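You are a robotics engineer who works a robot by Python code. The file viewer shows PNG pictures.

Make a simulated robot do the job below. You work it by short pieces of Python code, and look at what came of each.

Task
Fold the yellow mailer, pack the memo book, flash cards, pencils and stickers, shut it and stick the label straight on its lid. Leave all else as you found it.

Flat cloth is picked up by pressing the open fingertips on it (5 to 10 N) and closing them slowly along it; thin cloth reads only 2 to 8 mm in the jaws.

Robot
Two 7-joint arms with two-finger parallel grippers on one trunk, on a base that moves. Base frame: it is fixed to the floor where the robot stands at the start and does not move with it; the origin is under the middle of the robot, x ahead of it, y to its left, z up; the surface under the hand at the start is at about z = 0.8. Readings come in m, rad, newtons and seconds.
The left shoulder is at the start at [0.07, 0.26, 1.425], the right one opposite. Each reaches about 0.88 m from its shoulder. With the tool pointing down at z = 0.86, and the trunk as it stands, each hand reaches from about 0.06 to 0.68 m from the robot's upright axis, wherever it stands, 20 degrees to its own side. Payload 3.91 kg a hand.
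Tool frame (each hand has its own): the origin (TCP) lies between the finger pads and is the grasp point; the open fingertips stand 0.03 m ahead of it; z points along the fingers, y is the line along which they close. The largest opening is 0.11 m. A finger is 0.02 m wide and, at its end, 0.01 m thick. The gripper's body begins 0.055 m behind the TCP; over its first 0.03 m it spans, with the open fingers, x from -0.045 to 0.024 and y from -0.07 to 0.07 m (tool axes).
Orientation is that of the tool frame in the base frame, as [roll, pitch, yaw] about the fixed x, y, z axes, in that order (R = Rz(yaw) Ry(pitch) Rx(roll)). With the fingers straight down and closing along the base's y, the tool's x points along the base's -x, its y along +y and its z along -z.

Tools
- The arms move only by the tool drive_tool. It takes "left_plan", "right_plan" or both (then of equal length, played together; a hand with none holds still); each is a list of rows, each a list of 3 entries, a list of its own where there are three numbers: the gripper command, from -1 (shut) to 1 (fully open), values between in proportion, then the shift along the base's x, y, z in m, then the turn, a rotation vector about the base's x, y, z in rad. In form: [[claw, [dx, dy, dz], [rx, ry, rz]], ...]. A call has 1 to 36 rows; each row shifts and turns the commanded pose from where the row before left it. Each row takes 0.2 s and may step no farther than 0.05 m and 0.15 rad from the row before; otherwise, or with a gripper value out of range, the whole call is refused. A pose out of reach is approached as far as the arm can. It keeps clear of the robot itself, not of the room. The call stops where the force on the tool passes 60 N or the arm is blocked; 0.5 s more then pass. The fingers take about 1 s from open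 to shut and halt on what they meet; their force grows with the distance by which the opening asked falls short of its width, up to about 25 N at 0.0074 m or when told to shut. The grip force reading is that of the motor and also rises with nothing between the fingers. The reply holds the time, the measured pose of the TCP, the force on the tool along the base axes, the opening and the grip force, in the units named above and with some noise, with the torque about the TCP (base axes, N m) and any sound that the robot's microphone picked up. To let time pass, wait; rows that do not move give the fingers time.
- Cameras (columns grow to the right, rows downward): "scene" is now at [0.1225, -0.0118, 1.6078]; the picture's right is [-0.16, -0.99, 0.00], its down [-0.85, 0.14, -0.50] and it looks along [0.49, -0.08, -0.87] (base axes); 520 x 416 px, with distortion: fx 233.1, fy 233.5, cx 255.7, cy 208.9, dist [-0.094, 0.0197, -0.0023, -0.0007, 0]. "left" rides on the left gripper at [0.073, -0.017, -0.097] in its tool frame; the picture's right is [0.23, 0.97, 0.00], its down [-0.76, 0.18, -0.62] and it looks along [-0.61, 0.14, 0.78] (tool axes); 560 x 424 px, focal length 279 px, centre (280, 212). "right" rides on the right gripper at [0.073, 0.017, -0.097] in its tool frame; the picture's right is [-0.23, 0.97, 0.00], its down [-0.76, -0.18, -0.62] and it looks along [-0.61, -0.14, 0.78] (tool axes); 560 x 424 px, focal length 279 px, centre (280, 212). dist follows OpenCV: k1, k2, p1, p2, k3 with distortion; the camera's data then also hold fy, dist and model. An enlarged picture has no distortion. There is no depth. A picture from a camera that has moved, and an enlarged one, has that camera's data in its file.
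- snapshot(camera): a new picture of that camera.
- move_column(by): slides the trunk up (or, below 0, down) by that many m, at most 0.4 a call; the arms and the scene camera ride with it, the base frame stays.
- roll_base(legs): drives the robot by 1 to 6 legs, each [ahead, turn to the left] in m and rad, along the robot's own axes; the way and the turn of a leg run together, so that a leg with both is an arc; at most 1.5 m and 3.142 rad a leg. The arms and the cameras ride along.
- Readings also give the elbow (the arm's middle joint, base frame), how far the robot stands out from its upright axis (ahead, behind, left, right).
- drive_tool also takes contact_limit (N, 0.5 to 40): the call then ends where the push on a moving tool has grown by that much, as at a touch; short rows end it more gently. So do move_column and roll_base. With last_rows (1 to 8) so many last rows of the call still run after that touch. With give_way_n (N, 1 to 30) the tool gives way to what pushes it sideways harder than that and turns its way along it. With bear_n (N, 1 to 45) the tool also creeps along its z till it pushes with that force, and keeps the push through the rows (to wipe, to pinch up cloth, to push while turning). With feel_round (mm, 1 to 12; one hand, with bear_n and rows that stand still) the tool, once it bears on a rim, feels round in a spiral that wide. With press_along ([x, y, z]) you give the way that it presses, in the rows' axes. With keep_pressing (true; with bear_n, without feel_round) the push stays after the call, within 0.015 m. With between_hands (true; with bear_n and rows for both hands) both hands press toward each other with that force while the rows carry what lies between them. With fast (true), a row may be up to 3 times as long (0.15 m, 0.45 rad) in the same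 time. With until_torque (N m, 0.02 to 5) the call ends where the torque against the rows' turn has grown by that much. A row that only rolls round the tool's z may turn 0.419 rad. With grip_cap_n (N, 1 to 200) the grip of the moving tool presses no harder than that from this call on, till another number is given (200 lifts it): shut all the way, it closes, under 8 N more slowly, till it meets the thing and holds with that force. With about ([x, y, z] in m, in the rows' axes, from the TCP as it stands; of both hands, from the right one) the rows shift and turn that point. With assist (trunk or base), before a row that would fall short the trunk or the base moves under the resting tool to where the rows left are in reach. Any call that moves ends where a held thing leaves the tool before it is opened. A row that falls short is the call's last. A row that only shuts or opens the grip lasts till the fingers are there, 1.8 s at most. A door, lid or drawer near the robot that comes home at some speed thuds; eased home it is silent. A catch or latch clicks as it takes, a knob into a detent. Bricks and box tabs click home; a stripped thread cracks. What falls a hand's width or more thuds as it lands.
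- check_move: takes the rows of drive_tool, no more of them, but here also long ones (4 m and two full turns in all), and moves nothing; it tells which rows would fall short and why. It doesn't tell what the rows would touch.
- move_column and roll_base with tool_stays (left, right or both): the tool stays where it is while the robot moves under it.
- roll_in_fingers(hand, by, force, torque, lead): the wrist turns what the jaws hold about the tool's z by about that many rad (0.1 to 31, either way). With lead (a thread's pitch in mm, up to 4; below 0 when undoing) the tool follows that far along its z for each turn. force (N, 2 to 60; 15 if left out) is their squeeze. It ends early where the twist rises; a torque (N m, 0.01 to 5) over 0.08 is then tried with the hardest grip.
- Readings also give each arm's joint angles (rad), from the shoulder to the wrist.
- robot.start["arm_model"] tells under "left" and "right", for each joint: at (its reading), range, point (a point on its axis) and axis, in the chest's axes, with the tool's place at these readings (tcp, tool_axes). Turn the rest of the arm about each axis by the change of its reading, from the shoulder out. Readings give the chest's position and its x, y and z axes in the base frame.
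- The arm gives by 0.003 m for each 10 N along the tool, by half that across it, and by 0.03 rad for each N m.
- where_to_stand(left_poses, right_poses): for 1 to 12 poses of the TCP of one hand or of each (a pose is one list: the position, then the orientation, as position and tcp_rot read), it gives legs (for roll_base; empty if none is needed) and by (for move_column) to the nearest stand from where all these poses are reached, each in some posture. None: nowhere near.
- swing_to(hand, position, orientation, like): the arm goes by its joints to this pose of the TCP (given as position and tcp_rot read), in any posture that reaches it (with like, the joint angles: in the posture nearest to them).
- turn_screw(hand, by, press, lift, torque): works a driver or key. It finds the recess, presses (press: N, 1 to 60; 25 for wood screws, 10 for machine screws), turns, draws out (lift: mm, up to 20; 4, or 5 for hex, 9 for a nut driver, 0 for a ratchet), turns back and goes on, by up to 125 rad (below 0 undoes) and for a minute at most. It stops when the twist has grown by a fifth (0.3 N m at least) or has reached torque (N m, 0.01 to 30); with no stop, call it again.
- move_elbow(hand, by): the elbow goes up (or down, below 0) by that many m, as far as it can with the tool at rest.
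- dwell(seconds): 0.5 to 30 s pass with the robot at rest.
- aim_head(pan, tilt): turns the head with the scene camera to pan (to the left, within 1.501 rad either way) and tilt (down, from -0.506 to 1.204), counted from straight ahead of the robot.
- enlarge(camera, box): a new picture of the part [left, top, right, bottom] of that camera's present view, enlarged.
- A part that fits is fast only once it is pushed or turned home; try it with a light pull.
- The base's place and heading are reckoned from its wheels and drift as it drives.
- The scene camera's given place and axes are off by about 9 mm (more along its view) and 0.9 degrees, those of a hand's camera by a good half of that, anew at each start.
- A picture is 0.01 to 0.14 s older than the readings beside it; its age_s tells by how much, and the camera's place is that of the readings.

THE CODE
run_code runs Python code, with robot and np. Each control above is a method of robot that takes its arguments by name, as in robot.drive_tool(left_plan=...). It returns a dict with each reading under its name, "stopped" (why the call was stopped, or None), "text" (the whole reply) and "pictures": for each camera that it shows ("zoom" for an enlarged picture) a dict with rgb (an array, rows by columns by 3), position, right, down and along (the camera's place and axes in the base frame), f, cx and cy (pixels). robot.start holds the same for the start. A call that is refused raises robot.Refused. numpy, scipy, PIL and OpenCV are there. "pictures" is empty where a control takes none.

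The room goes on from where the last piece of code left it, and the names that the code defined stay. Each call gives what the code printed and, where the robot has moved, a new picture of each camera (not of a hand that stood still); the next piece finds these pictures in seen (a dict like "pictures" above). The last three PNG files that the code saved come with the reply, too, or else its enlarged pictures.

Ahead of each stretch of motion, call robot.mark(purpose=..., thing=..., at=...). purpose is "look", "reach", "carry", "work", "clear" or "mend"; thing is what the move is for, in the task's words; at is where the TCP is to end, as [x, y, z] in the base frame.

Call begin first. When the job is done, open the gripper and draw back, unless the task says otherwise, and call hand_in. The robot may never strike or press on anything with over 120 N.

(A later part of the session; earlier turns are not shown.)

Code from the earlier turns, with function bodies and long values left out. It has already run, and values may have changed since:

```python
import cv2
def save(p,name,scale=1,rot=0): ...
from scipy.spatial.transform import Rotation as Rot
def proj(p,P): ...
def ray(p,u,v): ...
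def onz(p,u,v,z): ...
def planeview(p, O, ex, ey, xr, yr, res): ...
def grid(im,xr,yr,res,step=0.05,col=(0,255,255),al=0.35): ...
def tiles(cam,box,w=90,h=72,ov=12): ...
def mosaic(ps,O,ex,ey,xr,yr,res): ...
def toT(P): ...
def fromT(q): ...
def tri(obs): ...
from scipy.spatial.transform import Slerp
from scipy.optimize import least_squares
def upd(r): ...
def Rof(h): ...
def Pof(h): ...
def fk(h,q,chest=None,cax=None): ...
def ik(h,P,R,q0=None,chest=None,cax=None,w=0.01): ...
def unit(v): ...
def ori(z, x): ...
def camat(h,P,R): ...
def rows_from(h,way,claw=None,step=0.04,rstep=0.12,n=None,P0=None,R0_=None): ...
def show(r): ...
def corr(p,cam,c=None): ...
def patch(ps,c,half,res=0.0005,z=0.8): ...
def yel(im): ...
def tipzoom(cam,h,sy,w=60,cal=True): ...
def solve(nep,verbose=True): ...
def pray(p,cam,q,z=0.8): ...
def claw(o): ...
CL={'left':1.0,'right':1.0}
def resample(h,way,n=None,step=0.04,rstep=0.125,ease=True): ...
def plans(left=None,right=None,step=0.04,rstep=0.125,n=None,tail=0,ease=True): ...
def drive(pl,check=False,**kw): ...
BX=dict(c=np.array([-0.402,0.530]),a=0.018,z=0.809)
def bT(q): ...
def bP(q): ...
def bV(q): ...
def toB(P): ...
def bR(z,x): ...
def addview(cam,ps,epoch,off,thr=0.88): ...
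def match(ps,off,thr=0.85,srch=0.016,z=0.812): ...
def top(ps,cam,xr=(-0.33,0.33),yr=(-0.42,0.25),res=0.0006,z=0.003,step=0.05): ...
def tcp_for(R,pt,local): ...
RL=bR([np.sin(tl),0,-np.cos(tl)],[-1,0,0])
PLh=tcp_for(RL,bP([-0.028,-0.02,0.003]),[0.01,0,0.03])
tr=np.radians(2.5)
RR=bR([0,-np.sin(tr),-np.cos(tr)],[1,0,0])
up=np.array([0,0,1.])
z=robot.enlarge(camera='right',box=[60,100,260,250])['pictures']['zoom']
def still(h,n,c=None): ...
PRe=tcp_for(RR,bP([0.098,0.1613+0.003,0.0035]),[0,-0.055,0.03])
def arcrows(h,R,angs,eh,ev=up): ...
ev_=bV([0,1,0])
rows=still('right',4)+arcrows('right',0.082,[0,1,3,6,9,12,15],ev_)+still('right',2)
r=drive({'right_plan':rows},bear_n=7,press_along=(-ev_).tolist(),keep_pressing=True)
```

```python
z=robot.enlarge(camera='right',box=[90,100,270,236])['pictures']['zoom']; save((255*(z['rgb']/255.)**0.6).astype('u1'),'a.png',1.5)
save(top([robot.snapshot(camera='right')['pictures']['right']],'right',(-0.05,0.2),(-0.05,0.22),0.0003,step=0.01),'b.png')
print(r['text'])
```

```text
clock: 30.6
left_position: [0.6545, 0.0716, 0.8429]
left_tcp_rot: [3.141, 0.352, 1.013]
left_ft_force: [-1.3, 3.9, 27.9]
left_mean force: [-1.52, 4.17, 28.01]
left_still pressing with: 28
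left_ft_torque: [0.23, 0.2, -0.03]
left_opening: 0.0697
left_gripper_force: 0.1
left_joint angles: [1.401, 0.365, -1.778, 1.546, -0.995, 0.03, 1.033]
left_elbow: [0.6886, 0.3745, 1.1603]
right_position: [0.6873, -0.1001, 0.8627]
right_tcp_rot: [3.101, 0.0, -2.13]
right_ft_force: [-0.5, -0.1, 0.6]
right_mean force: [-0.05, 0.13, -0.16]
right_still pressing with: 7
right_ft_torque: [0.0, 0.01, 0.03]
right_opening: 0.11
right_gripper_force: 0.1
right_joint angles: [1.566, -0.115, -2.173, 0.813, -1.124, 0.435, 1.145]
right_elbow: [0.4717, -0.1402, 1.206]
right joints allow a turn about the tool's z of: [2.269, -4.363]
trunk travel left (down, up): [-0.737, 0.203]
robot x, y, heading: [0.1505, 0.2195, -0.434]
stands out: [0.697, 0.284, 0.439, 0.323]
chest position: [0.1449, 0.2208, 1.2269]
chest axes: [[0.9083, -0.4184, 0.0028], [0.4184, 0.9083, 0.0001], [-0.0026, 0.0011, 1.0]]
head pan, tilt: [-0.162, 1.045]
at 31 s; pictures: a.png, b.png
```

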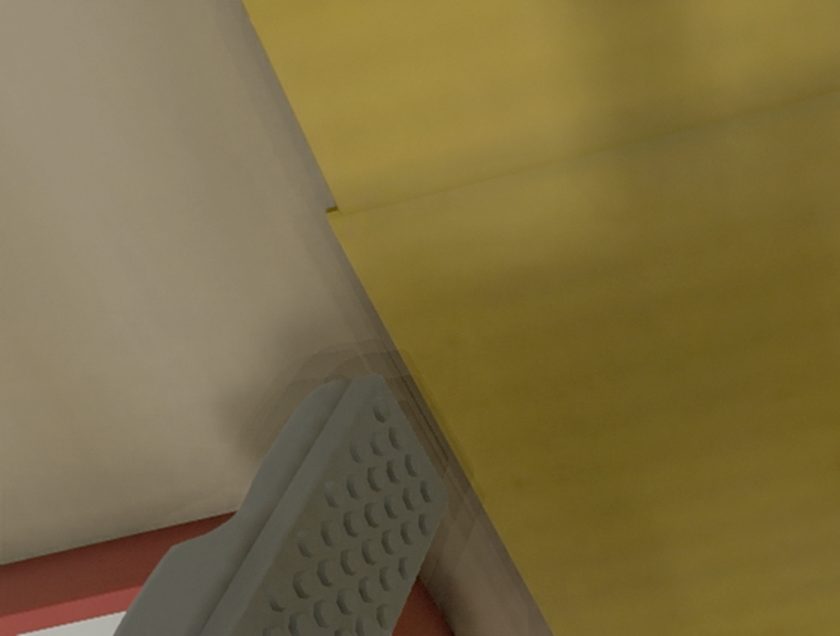

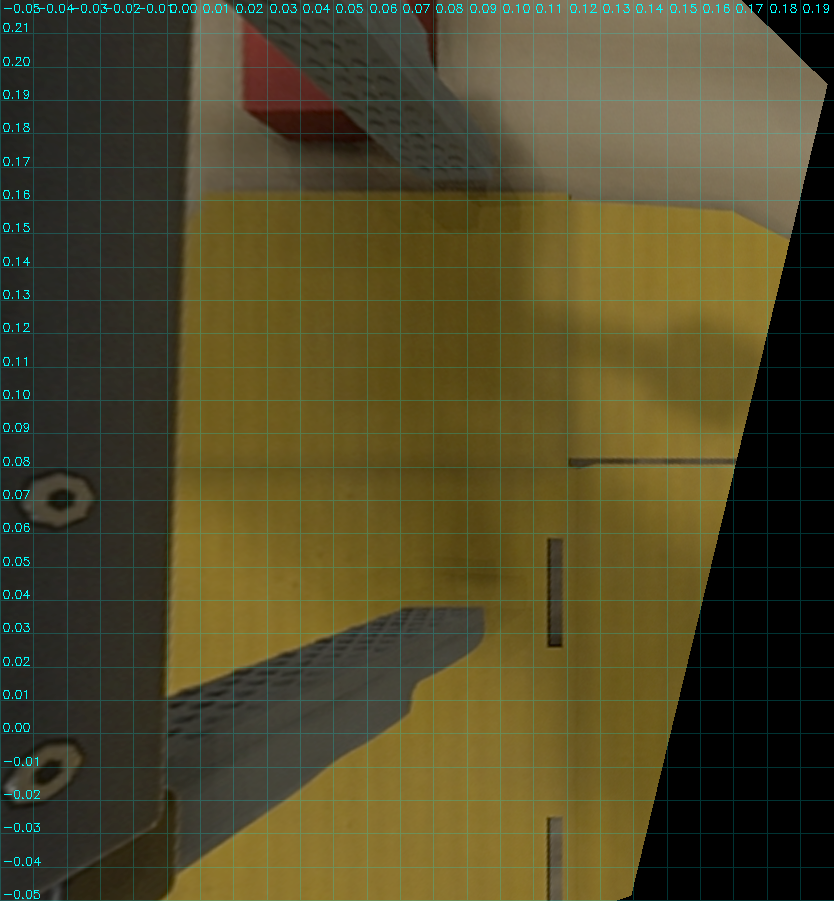

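```python
def tipB(h,loc): return toB(Pof(h)+Rof(h)@np.asarray(loc,float))
def fB(r,h,mean=True):
    f=r.get(h+'_mean force') if mean else None
    if f is None: f=r[h+'_ft_force']
    return toB(np.array(f)+bP([0,0,0]))
def show(r):
    upd(r)
    s='t=%.1f'%r.get('clock',0)+(' STOP: '+r['stopped'][:150] if r['stopped'] else '')
    for h in ('left','right'):
        if h+'_position' in r:
            s+='\n  %s B%s F%s o=%.4f gf=%.1f'%(h,np.round(toB(r[h+'_position']),4).tolist(),np.round(fB(r,h),1).tolist(),r[h+'_opening'],r[h+'_gripper_force'])
    print(s)
    for l in r['text'].split('\n'):
        if not any(l.startswith(s) for s in ('clock','left_pos','left_tcp','left_ft','left_open','left_grip','left_joint','left_elb','right_pos','right_tcp','right_ft','right_open','right_grip','right_joint','right_elb','trunk','robot x','stands','chest','head','left_mean','right_mean','left joints','right joints','stopped in')): print('  >',l)
    return r
robot.mark(purpose='mend',thing='front wall of the yellow mailer',at=PRe.tolist())
PRe=tcp_for(RR,bP([0.098,0.166,0.002]),[0,-0.055,0.03])
r=drive(plans(right=[(PRe+0.008*up,RR),(PRe,RR)],n=3))
r=drive({'right_plan':[[1,[0,0,-0.001],[0,0,0]]]*6},contact_limit=2.5)
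print(np.round(tipB('right',[0,-0.055,0.03]),4).tolist())
r=drive({'right_plan':still('right',6)},bear_n=8,press_along=(-ev_).tolist(),keep_pressing=True)
print(np.round(tipB('right',[0,-0.055,0.03]),4).tolist(),fB(r,'right',False))
z=robot.enlarge(camera='right',box=[110,130,230,221])['pictures']['zoom']; save((255*(z['rgb']/255.)**0.6).astype('u1'),'a.png',1.5)
```

```text
t=32.4
  left B[-0.0302, -0.0169, 0.0339] F[-1.5, -3.8, 27.8] o=0.0697 gf=0.0
  right B[0.0995, 0.1149, 0.0325] F[-1.5, 0.5, -0.2] o=0.1100 gf=0.0
  > left_still pressing with: 28
t=33.5 STOP: stopped in row 3 (right hand): the force on the tool changed by as much as was asked; the commanded pose now lies on the row's line, as far along as t
  left B[-0.0302, -0.0169, 0.0339] F[-2.4, -3.3, 29.0] o=0.0697 gf=0.1
  right B[0.0994, 0.1152, 0.0324] F[0.6, 0.6, 0.6] o=0.1100 gf=0.1
  > left_still pressing with: 28
[0.0991, 0.1688, -0.0001]
t=35.0
  left B[-0.0302, -0.0169, 0.0339] F[-2.4, -4.5, 28.6] o=0.0697 gf=0.0
  right B[0.0975, 0.109, 0.033] F[-0.5, 3.2, 0.2] o=0.1100 gf=0.1
  > left_still pressing with: 28
  > right_still pressing with: 8
[0.097, 0.1629, 0.0011] [-1.44   8.533  0.4  ]
at 35 s; pictures: scene, right, a.png
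```

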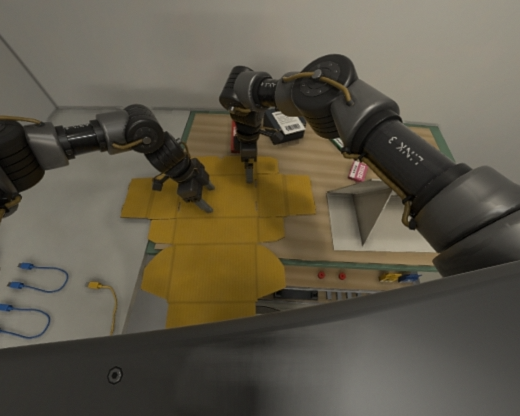

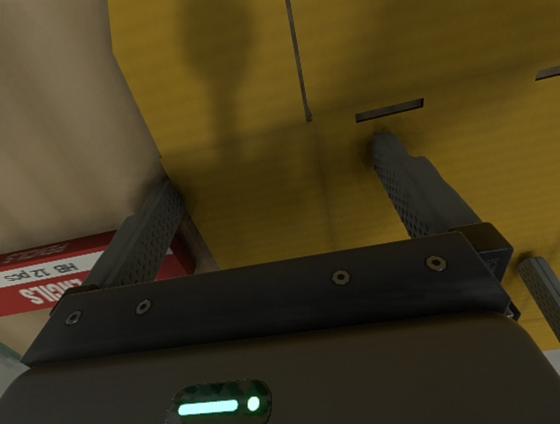

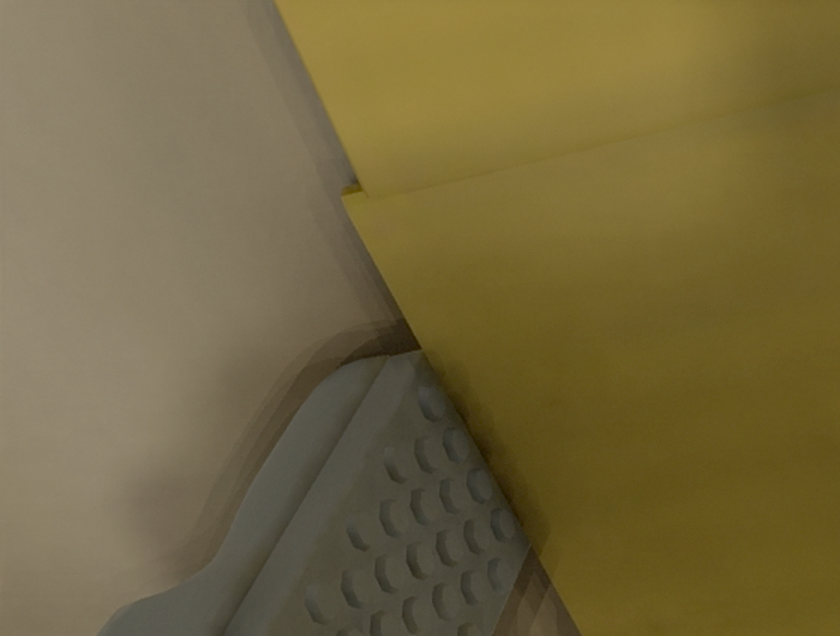

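```python
rows=arcrows('right',0.082,[0,0.5,1.2,2,3,4],ev_)+still('right',4)
r=drive({'right_plan':rows},bear_n=9,press_along=(-ev_).tolist(),keep_pressing=True)
print(np.round(tipB('right',[0,-0.055,0.03]),4).tolist(),fB(r,'right',False))
z=robot.enlarge(camera='right',box=[110,130,230,221])['pictures']['zoom']; save((255*(z['rgb']/255.)**0.6).astype('u1'),'a.png',1.5)
```

```text
t=37.0
  left B[-0.0301, -0.017, 0.0339] F[-2.3, -5.9, 29.5] o=0.0697 gf=0.1
  right B[0.0981, 0.1079, 0.0364] F[-0.5, 8.8, -1.0] o=0.1100 gf=0.0
  > left_still pressing with: 28
  > right_still pressing with: 9
[0.0978, 0.1617, 0.0044] [-0.083  8.438 -0.8  ]
at 37 s; pictures: scene, right, a.png
```

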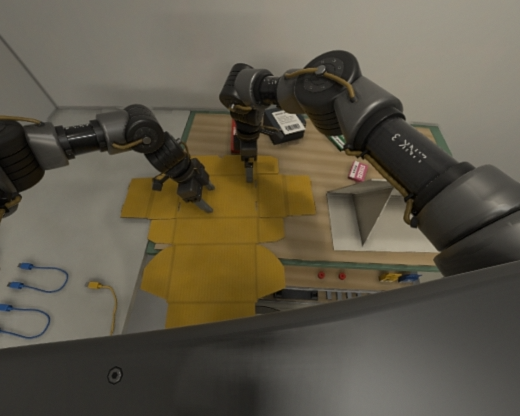

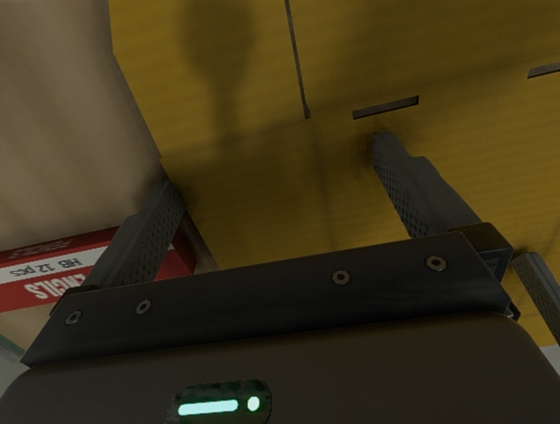

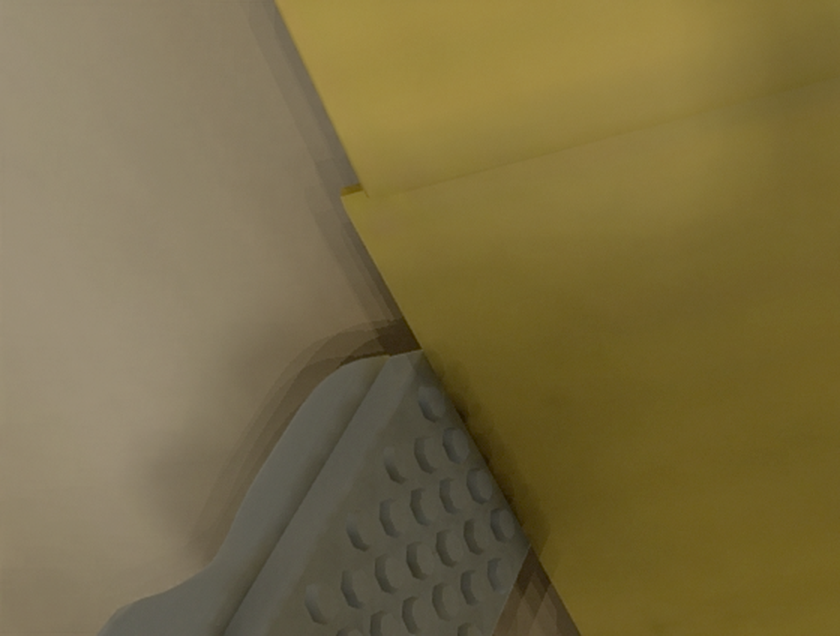

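```python
robot.mark(purpose='work',thing='front wall of the yellow mailer',at=bP([0.098,0.08,0.09]).tolist())
r=drive({'left_plan':still('left',3)},bear_n=40,press_along=[0,0,-1],keep_pressing=True)
rows=still('right',1)+arcrows('right',0.082,[3,4,5.5,7,8.5,10],ev_)+still('right',4)
r=drive({'right_plan':rows},bear_n=13,press_along=(-ev_).tolist(),keep_pressing=True)
print(np.round(tipB('right',[0,-0.055,0.03]),4).tolist(),fB(r,'right',False))
z=robot.enlarge(camera='right',box=[110,130,230,221])['pictures']['zoom']; save((255*(z['rgb']/255.)**0.6).astype('u1'),'a.png',1.5)
```

```text
t=37.8
  left B[-0.0301, -0.017, 0.0338] F[-3.0, -6.2, 36.0] o=0.0697 gf=0.0
  right B[0.0982, 0.1079, 0.0391] F[-0.9, 9.1, -0.8] o=0.1100 gf=0.2
  > left_still pressing with: 40
  > right_still pressing with: 9
t=40.0
  left B[-0.0302, -0.0182, 0.0342] F[-3.9, -7.2, 40.6] o=0.0697 gf=0.0
  right B[0.0985, 0.1055, 0.0485] F[-0.5, 11.7, -0.7] o=0.1100 gf=0.0
  > left_still pressing with: 40
  > right_still pressing with: 13
[0.0983, 0.1596, 0.0168] [ 0.119 11.512 -0.3  ]
at 40 s; pictures: scene, right, a.png
```

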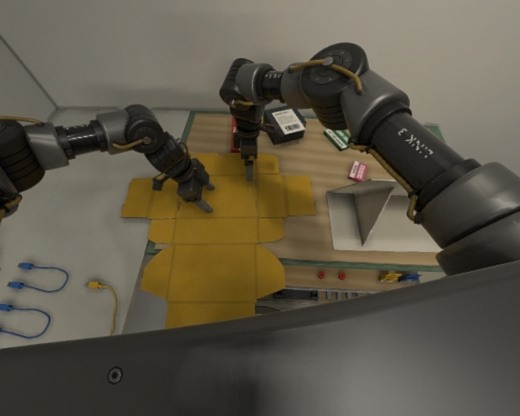

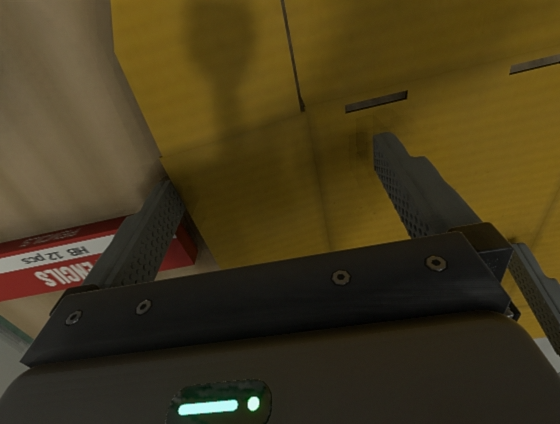

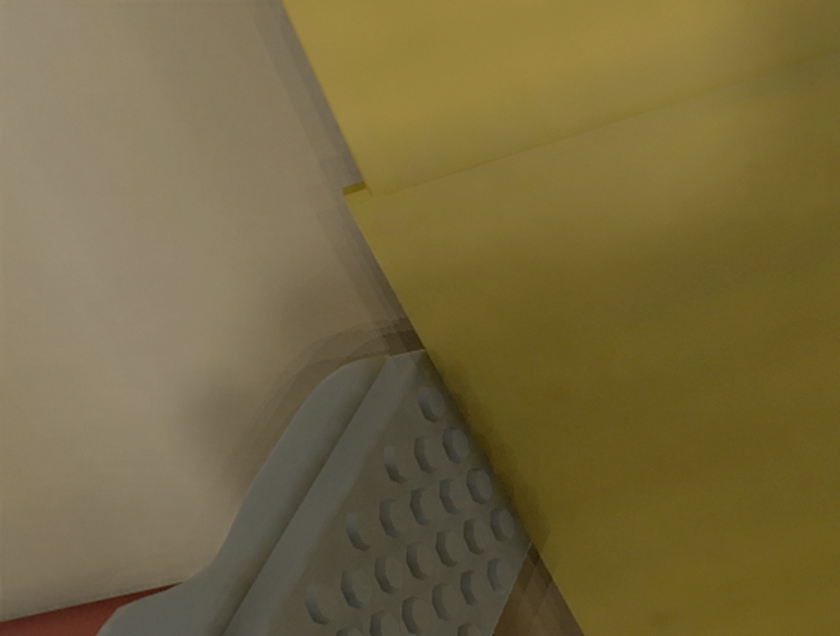

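```python
def radial(a,eh): a=np.radians(a); return (-(np.cos(a)*eh+np.sin(a)*up)).tolist()
def rep_front(r):
    t=tipB('right',[0,-0.055,0.03]); f=fB(r,'right'); th=np.arctan2(t[2]-0.0015,t[1]-0.079)
    print('tip',np.round(t,4).tolist(),'theta %.1f R %.4f Fr %.1f Ft %.1f'%(np.degrees(th),np.hypot(t[2]-0.0015,t[1]-0.079),f[1]*np.cos(th)+f[2]*np.sin(th),f[1]*np.sin(th)-f[2]*np.cos(th)))
rows=still('right',1)+arcrows('right',0.082,[11,12.5,15,18,21,24,27,30],ev_)+still('right',3)
r=drive({'right_plan':rows},bear_n=16,press_along=radial(20,ev_),keep_pressing=True)
rep_front(r)
z=robot.enlarge(camera='right',box=[110,130,230,221])['pictures']['zoom']; save((255*(z['rgb']/255.)**0.6).astype('u1'),'a.png',1.5)
```

```text
t=42.4
  left B[-0.0295, -0.0184, 0.0336] F[-3.7, -7.9, 40.2] o=0.0697 gf=0.0
  right B[0.0997, 0.0936, 0.0762] F[0.6, 13.8, 3.6] o=0.1101 gf=0.4
  > left_still pressing with: 40
  > right_still pressing with: 16
tip [0.0996, 0.1481, 0.0452] theta 32.3 R 0.0818 Fr 13.6 Ft 4.4
at 42 s; pictures: scene, right, a.png
```

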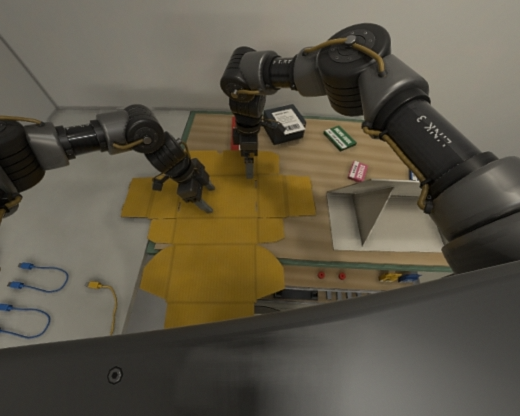

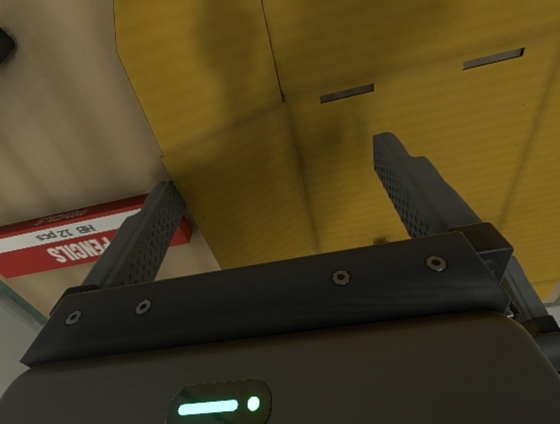

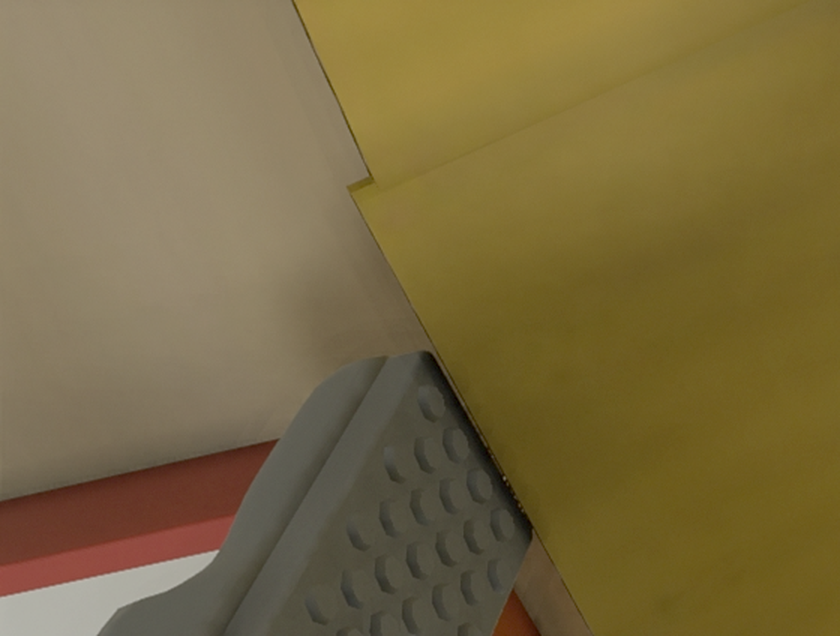

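```python
rows=arcrows('right',0.082,[32,34,38,43,48,53,57,60],ev_)+still('right',3)
r=drive({'right_plan':rows},bear_n=20,press_along=radial(43,ev_),keep_pressing=True)
rep_front(r)
z=robot.enlarge(camera='right',box=[110,130,230,221])['pictures']['zoom']; save((255*(z['rgb']/255.)**0.6).astype('u1'),'a.png',1.5)
```

```text
t=44.8
  left B[-0.0295, -0.0184, 0.0336] F[-2.7, -5.5, 38.4] o=0.0697 gf=0.0
  right B[0.0987, 0.0322, 0.0757] F[-0.0, -0.0, 0.2] o=0.1100 gf=0.1
  > left_still pressing with: 40
  > right_still pressing with: 20
tip [0.0983, 0.0858, 0.0433] theta 80.8 R 0.0423 Fr 0.2 Ft -0.0
at 45 s; pictures: scene, right, a.png
```

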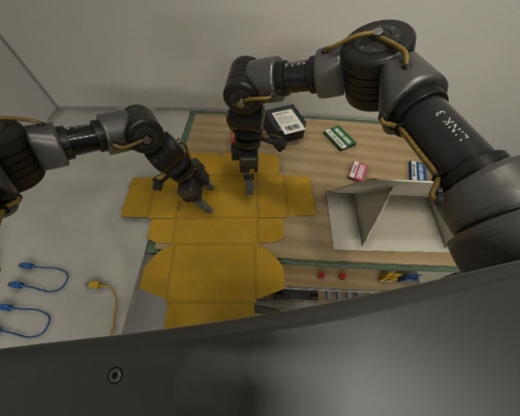

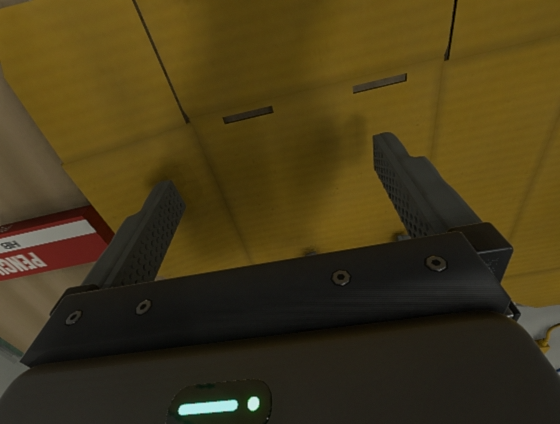

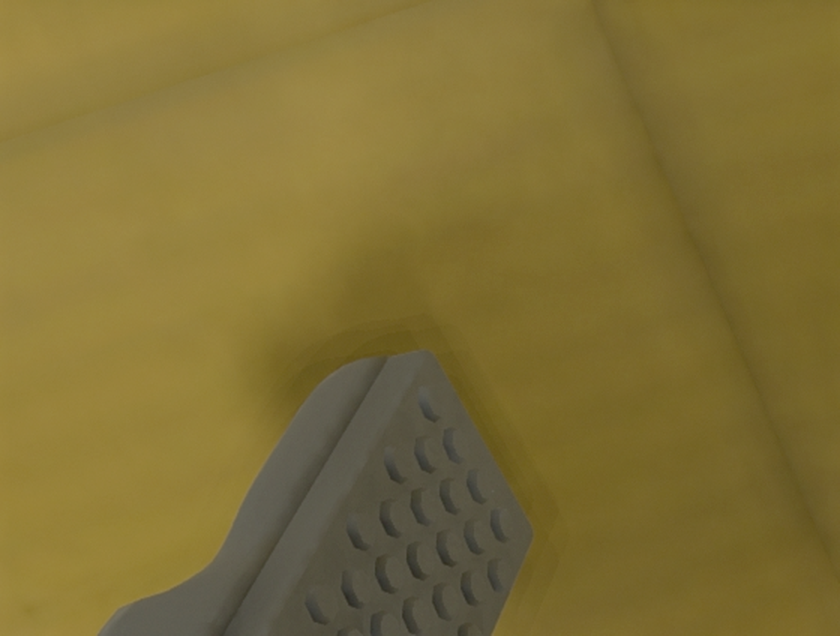

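```python
D=dict(vc=0.0790,H=0.0825,ue=0.1205,ear=0.0745,us=0.1232,Ho=0.0838,sp=0.008,Hi=0.0785,Hb=0.0825,L=0.1535,uw=0.1128,W=0.073,fl=0.077,uf=0.108,hz=0.0015)
ANG=dict(F=0,B=0,FL=0,FR=0,BL=0,BR=0,SL=0,SR=0,PL=0,PR=0,IL=0,IR=0,L=0,WL=0,WR=0,T=0)
def hinge(M,p,axis,deg):
    R=Rot.from_rotvec(np.radians(deg)*np.array(axis,float)).as_matrix(); p=np.array([p[0],p[1],D['hz']])
    H=np.eye(4); H[:3,:3]=R; H[:3,3]=p-R@p; return M@H
def frames(A=None):
    A={**ANG,**(A or {})}; d=D; M={'base':np.eye(4)}; I=np.eye(4)
    vl=-d['vc']-d['Hb']; vt=vl-d['L']
    M['F']=hinge(I,(0,d['vc']),(1,0,0),A['F']); M['B']=hinge(I,(0,-d['vc']),(-1,0,0),A['B'])
    M['L']=hinge(M['B'],(0,vl),(-1,0,0),A['L']); M['T']=hinge(M['L'],(0,vt),(-1,0,0),A['T'])
    for n,s in (('L',-1),('R',1)):
        ax=(0,-s,0)
        M['F'+n]=hinge(M['F'],(s*d['ue'],0),ax,A['F'+n]); M['B'+n]=hinge(M['B'],(s*d['ue'],0),ax,A['B'+n])
        M['S'+n]=hinge(I,(s*d['us'],0),ax,A['S'+n]); M['P'+n]=hinge(M['S'+n],(s*(d['us']+d['Ho']),0),ax,A['P'+n])
        M['I'+n]=hinge(M['P'+n],(s*(d['us']+d['Ho']+d['sp']),0),ax,A['I'+n]); M['W'+n]=hinge(M['L'],(s*d['uw'],0),ax,A['W'+n])
    return M
def polys():
    d=D; vc=d['vc']; vf=vc+d['H']; vl=-vc-d['Hb']; vt=vl-d['L']; ue=d['ue']; e=ue+d['ear']; u1=d['us']+d['Ho']; u2=u1+d['sp']; u3=u2+d['Hi']; uw=d['uw']; uf=d['uf']; ve=vt-d['fl']
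    Q={'base':[(-d['us'],-vc),(d['us'],-vc),(d['us'],vc),(-d['us'],vc)],'F':[(-ue,vc),(ue,vc),(ue,vf),(0.0105,vf),(0.007,vf-0.008),(0,vf-0.0105),(-0.007,vf-0.008),(-0.0105,vf),(-ue,vf)],
       'B':[(-ue,-vc),(ue,-vc),(ue,vl),(-ue,vl)],'L':[(-uw,vl),(uw,vl),(uw,vt),(-uw,vt)],
       'T':[(-uf,vt),(uf,vt),(uf,ve+0.02),(uf-0.006,ve+0.006),(uf-0.02,ve),(-uf+0.02,ve),(-uf+0.006,ve+0.006),(-uf,ve+0.02)]}
    for n,s in (('L',-1),('R',1)):
        for w,t in (('F',1),('B',-1)):
            Q[w+n]=[(s*ue,t*(vc+0.003)),(s*(e-0.003),t*(vc+0.003)),(s*e,t*(vc+0.006)),(s*e,t*(vf-0.018)),(s*(e-0.025),t*(vf-0.006)),(s*ue,t*(vf-0.002))]
        Q['S'+n]=[(s*d['us'],-0.080),(s*u1,-0.080),(s*u1,0.080),(s*d['us'],0.080)]
        Q['P'+n]=[(s*u1,-0.076),(s*u2,-0.076),(s*u2,0.076),(s*u1,0.076)]
        Q['I'+n]=[(s*u2,-0.076),(s*u3,-0.073),(s*u3,0.073),(s*u2,0.076)]
        Q['W'+n]=[(s*uw,vl-0.003),(s*(uw+0.012),vl-0.004),(s*(uw+0.025),vl-0.010),(s*(uw+0.037),vl-0.019),(s*(uw+0.05),vl-0.034),(s*(uw+d['W']),vl-0.068),(s*(uw+d['W']),vt+0.034),(s*uw,vt+0.007)]
    return Q
def mp(name,uv,A=None,n=0.003):
    uv=np.atleast_2d(np.array(uv,float)); X=np.c_[uv,np.full(len(uv),n),np.ones(len(uv))]@frames(A)[name].T
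    return X[:,:3]
def overlay(p,cam,A=None,scale=2,only=None,gam=0.7,n=0.003,col=(0,255,255)):
    q=corr(p,cam); im=cv2.resize((255*(p['rgb']/255.)**gam).astype('u1'),None,fx=scale,fy=scale,interpolation=cv2.INTER_CUBIC)
    ov=im.copy(); Q=polys()
    items=[(k,Q[k]) for k in Q if only is None or k in only]
    if only is None or 'base' in only:
        items+=[('base',[(s*0.1143,t*0.026),(s*0.119,t*0.026),(s*0.119,t*0.058),(s*0.1143,t*0.058)]) for s in (-1,1) for t in (-1,1)]
    for k,pl in items:
        X=bP(mp(k,pl,A,n))
        for i in range(len(X)):
            seg=np.linspace(X[i],X[(i+1)%len(X)],12); uv,z=proj(q,seg); ok=(z>0.02)&(np.abs(uv).max(1)<3000)
            pts=(((uv[ok]+0.5)*scale-0.5)*16).astype(np.int32)
            if len(pts)>1: cv2.polylines(ov,[pts],False,col,1,cv2.LINE_AA,4)
    return cv2.addWeighted(im,0.35,ov,0.65,0)
def snap(c): return robot.snapshot(camera=c)['pictures'][c]
pr=snap('right'); plf=snap('left')
save(overlay(pr,'right',{'F':8}),'a.png'); save(overlay(plf,'left',{'F':8}),'b.png')
z=robot.enlarge(camera='scene',box=[110,130,330,306])['pictures']['zoom']; save(overlay(z,'scene',{'F':8}),'c.png')
```

```text
at 45 s; pictures: a.png, b.png, c.png
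```

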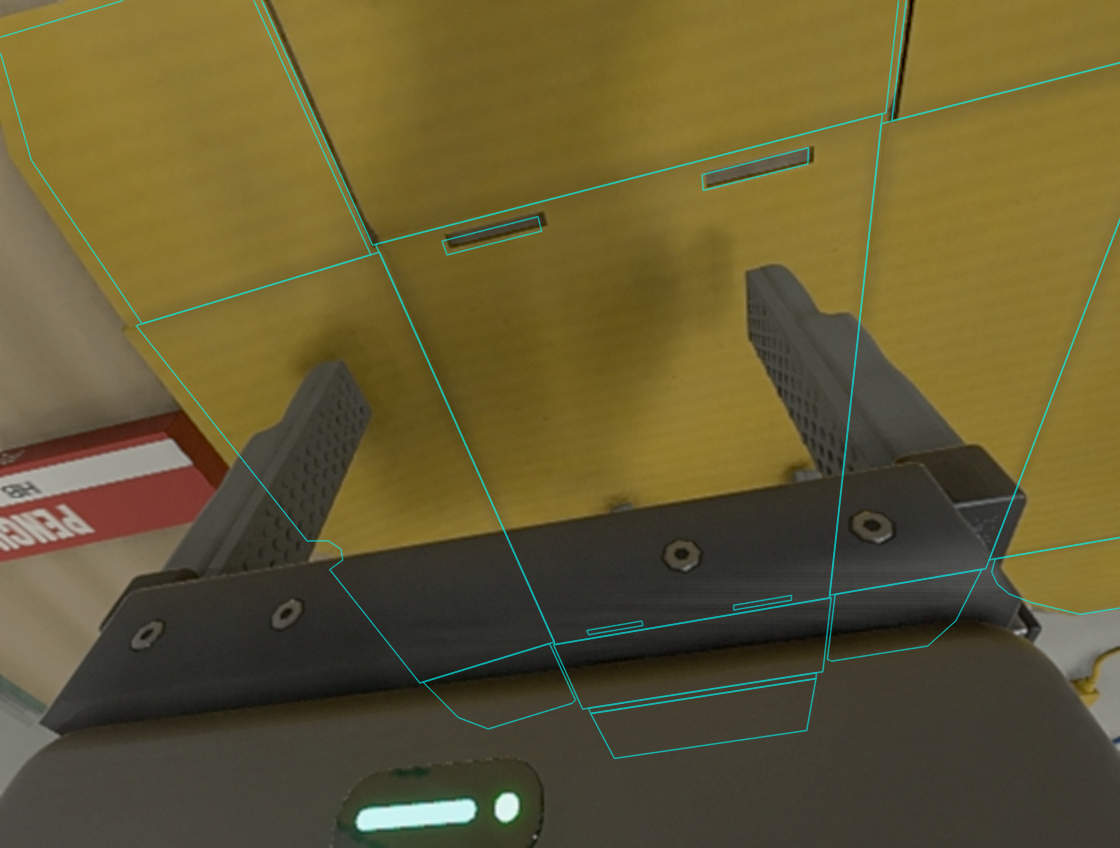

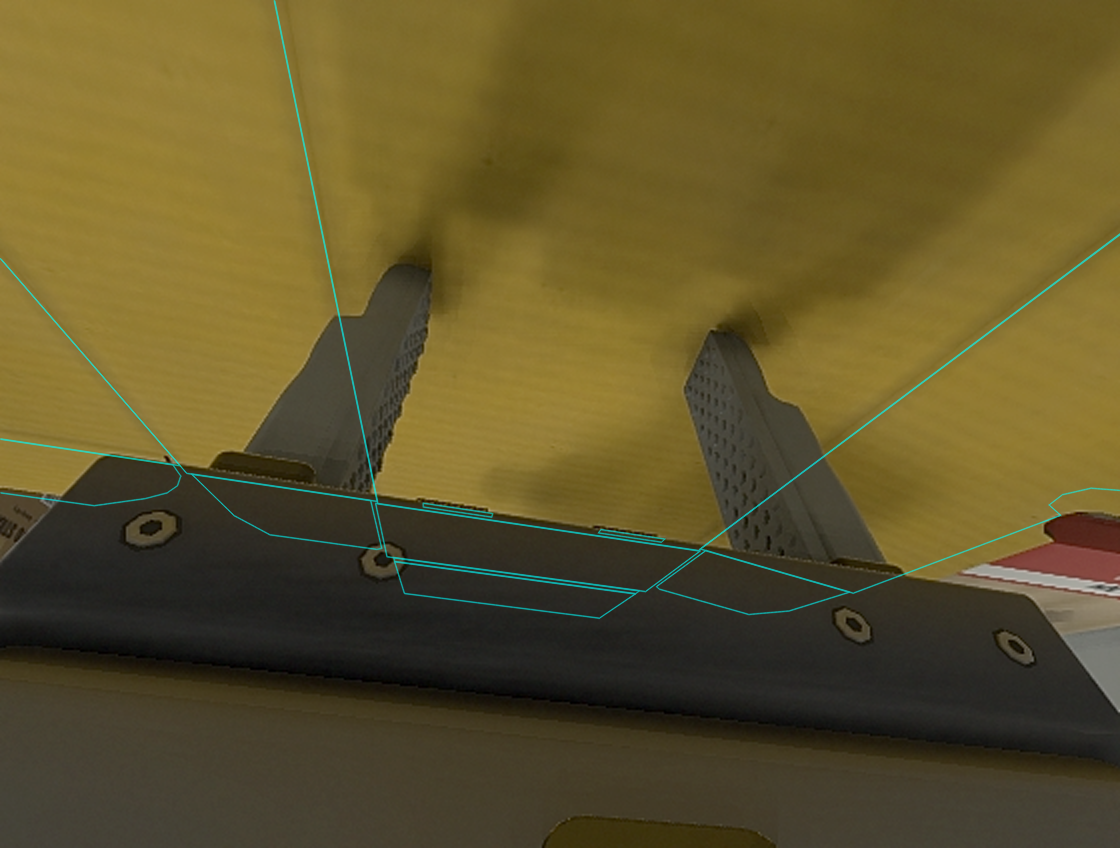

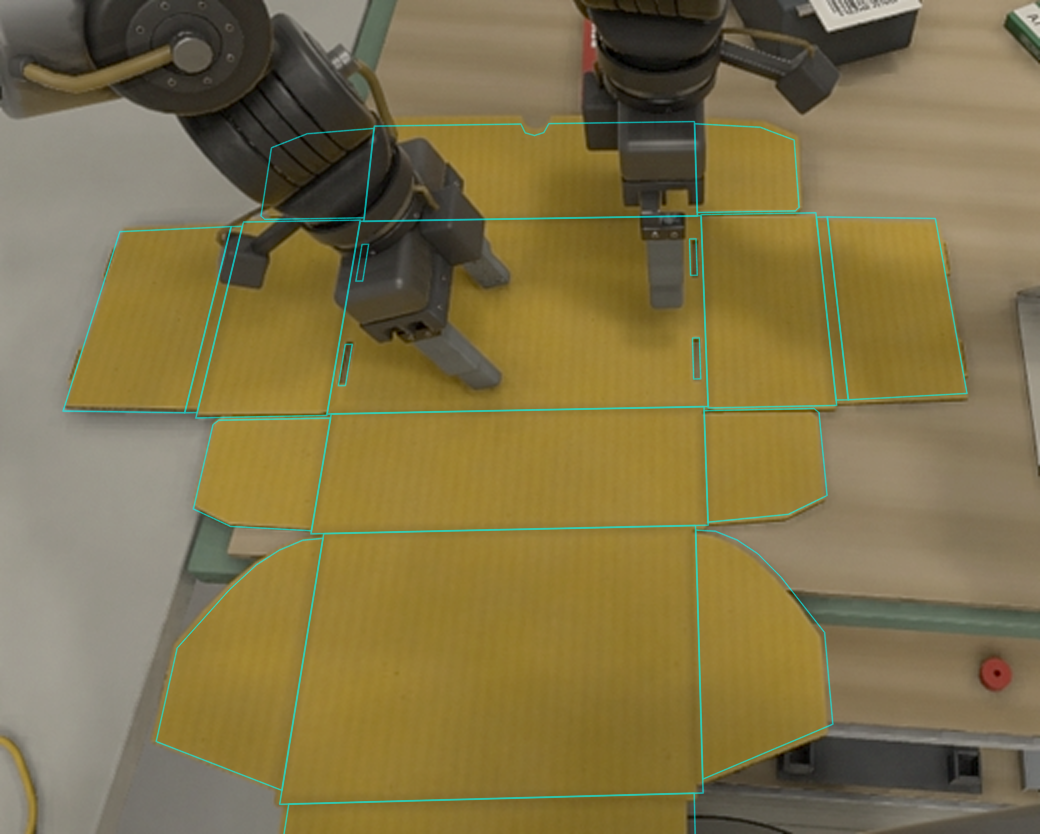

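```python
def fit(picks,free,pose=True,A=None,scale=2,commit=True):
    A={**ANG,**(A or {})}; c0,a0=BX['c'].copy(),BX['a']
    def f(x):
        AA=dict(A); AA.update(zip(free,x[3:]))
        if pose: BX['c']=c0+x[:2]*0.001; BX['a']=a0+x[2]*0.01
        r=list(x[:3]*0.02)
        for pk in picks:
            p,cam,name,uv,px=pk[:5]; n=pk[5] if len(pk)>5 else 0.003
            u,z=proj(corr(p,cam),bP(mp(name,uv,AA,n))[0]); r+=list((u-((np.array(px)+0.5)/scale-0.5))*z/p['f']*1000*(0.5 if cam=='scene' else 1))
        return np.array(r)
    s=least_squares(f,np.r_[0,0,0,[A[k] for k in free]].astype(float),diff_step=None); res=f(s.x)
    print('shift mm',s.x[:2],'turn deg %.2f'%np.degrees(s.x[2]*0.01),{k:round(float(v),1) for k,v in zip(free,s.x[3:])},'res',np.round(np.abs(res[3:]).reshape(-1,2).max(1),1))
    if commit: ANG.update(A); ANG.update(zip(free,s.x[3:]))
    else: BX['c'],BX['a']=c0,a0
fit([(pr,'right','F',(0.1205,0.1615),(123,327)),(pr,'right','base',(0.119,0.058),(447,236)),(pr,'right','base',(0.1143,0.026),(546,225)),(pr,'right','base',(0.119,-0.026),(705,174)),(pr,'right','base',(0.1143,-0.058),(814,162)),
     (z,'scene','F',(0.1205,0.1615),(694,116)),(z,'scene','F',(-0.0105,0.1615),(521,116)),(z,'scene','IL',(-0.2935,-0.073),(66,408)),(z,'scene','IR',(0.2935,-0.073),(967,396)),(z,'scene','L',(-0.1128,-0.315),(280,803)),(z,'scene','L',(0.1128,-0.315),(703,794))],['F'])
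print(mp('F',(0.1,0.1615),n=0))
```

```text
shift mm [ 0.97  -0.548] turn deg -0.40 {'F': 14.1} res [1.  0.9 0.5 1.  0.6 1.1 0.6 0.7 0.3 0.8 0.7]
[[0.1   0.159 0.02 ]]
at 45 s; pictures: none, as the robot has not moved
```

```python
RLv=bR([0,0,-1],[0,1,0])
PLh=bP([-0.055,0.0,0.0335])
RR=bR([0,-np.sin(tr),-np.cos(tr)],[1,0,0])
PADF=[0,-0.055,0.03]
P1=tcp_for(RR,bP([0.098,0.15,0.045]),PADF); P2=tcp_for(RR,bP([0.098,0.165,0.033]),PADF); P3=tcp_for(RR,bP([0.098,0.164,0.005]),PADF)
robot.mark(purpose='mend',thing='front wall of the yellow mailer',at=P3.tolist())
Rm=Slerp([0,1],Rot.from_matrix([Rof('left'),RLv]))(0.5).as_matrix()
pl=plans(left=[(Pof('left')+0.015*up,Rof('left')),(bP([-0.05,-0.005,0.056]),Rm),(PLh+0.012*up,RLv),(PLh+0.003*up,RLv)],right=[(P1,RR),(P2,RR),(P3,RR)])
r=drive(pl,check=True)
r=drive({'left_plan':still('left',5)},bear_n=32,keep_pressing=True)
print(tipB('right',PADF))
save(overlay(snap('right'),'right'),'a.png')
```

```text
t=48.3
  left B[-0.0539, -0.0011, 0.0325] F[-0.9, -7.9, 31.9] o=0.0692 gf=0.0
  right B[0.0968, 0.1086, 0.0394] F[0.5, 1.0, 1.8] o=0.1100 gf=0.1
t=49.4
  left B[-0.0539, -0.0011, 0.0325] F[-0.2, -6.9, 32.2] o=0.0692 gf=0.2
  right B[0.0968, 0.1086, 0.0394] F[0.1, 1.3, 1.4] o=0.1100 gf=0.0
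  > left_still pressing with: 32
[0.097 0.162 0.007]
at 49 s; pictures: scene, right, left, a.png
```

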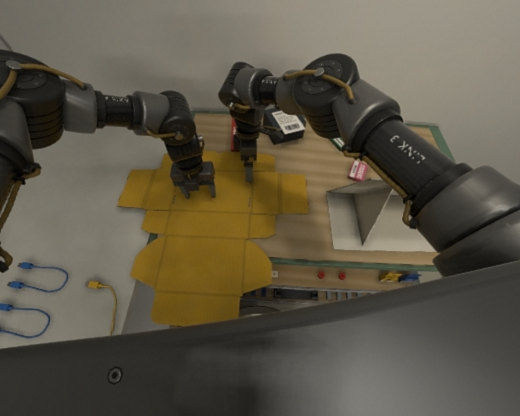

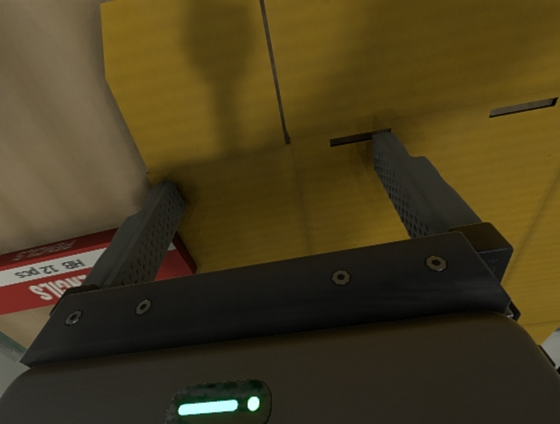

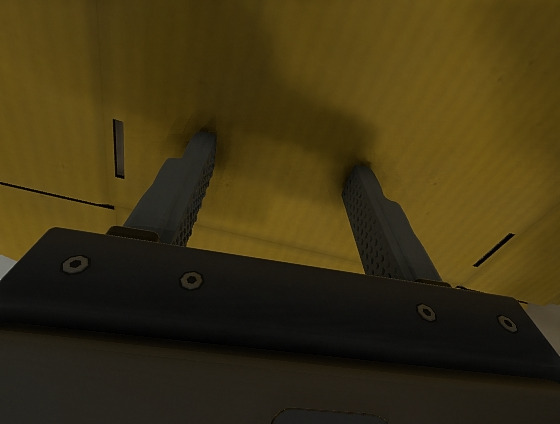

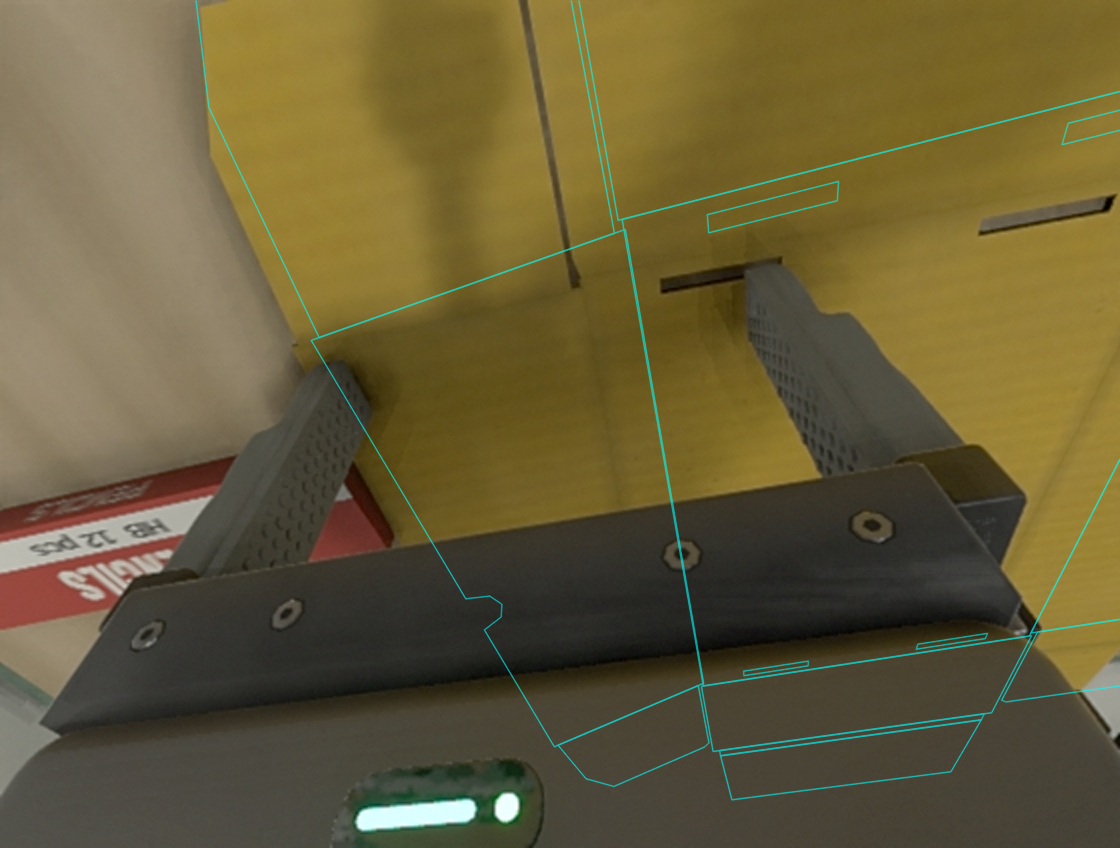

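```python
pr=snap('right'); plf=snap('left')
fit([(pr,'right','base',(0.119,0.058),(660,279)),(pr,'right','base',(0.1143,0.058),(662,293)),(pr,'right','base',(0.119,0.026),(780,257)),(pr,'right','base',(0.119,-0.026),(982,219)),(pr,'right','base',(0.1143,-0.058),(1111,211)),
     (plf,'left','base',(-0.119,-0.026),(226,240)),(plf,'left','base',(-0.1143,-0.058),(247,356)),(plf,'left','base',(0.1143,-0.058),(946,532)),(pr,'right','F',(0.1205,0.1615),(293,345))],['F'])
z=robot.enlarge(camera='scene',box=[110,130,330,306])['pictures']['zoom']; save(overlay(z,'scene'),'c.png')
save(overlay(pr,'right'),'a.png')
print(BX,tipB('right',PADF),toB(Pof('left')))
for px in [(333,458),(347,480),(392,546)]:
    print([toB(onz(corr(pr,'right'),px[0]/2,px[1]/2,BX['z']+h)) for h in (0,0.018)])
```

```text
shift mm [-17.825  21.786] turn deg -3.82 {'F': 1.6} res [0.9 1.2 0.7 0.3 0.9 1.2 1.5 2.1 1.8]
{'c': array([-0.422,  0.535]), 'a': np.float64(-0.021240577643803375), 'z': 0.809} [0.104 0.147 0.007] [-0.035 -0.026  0.032]
[array([0.073, 0.17 , 0.   ]), array([0.087, 0.159, 0.018])]
[array([0.063, 0.17 , 0.   ]), array([0.078, 0.158, 0.018])]
[array([0.026, 0.167, 0.   ]), array([0.045, 0.156, 0.018])]
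at 49 s; pictures: c.png, a.png
```

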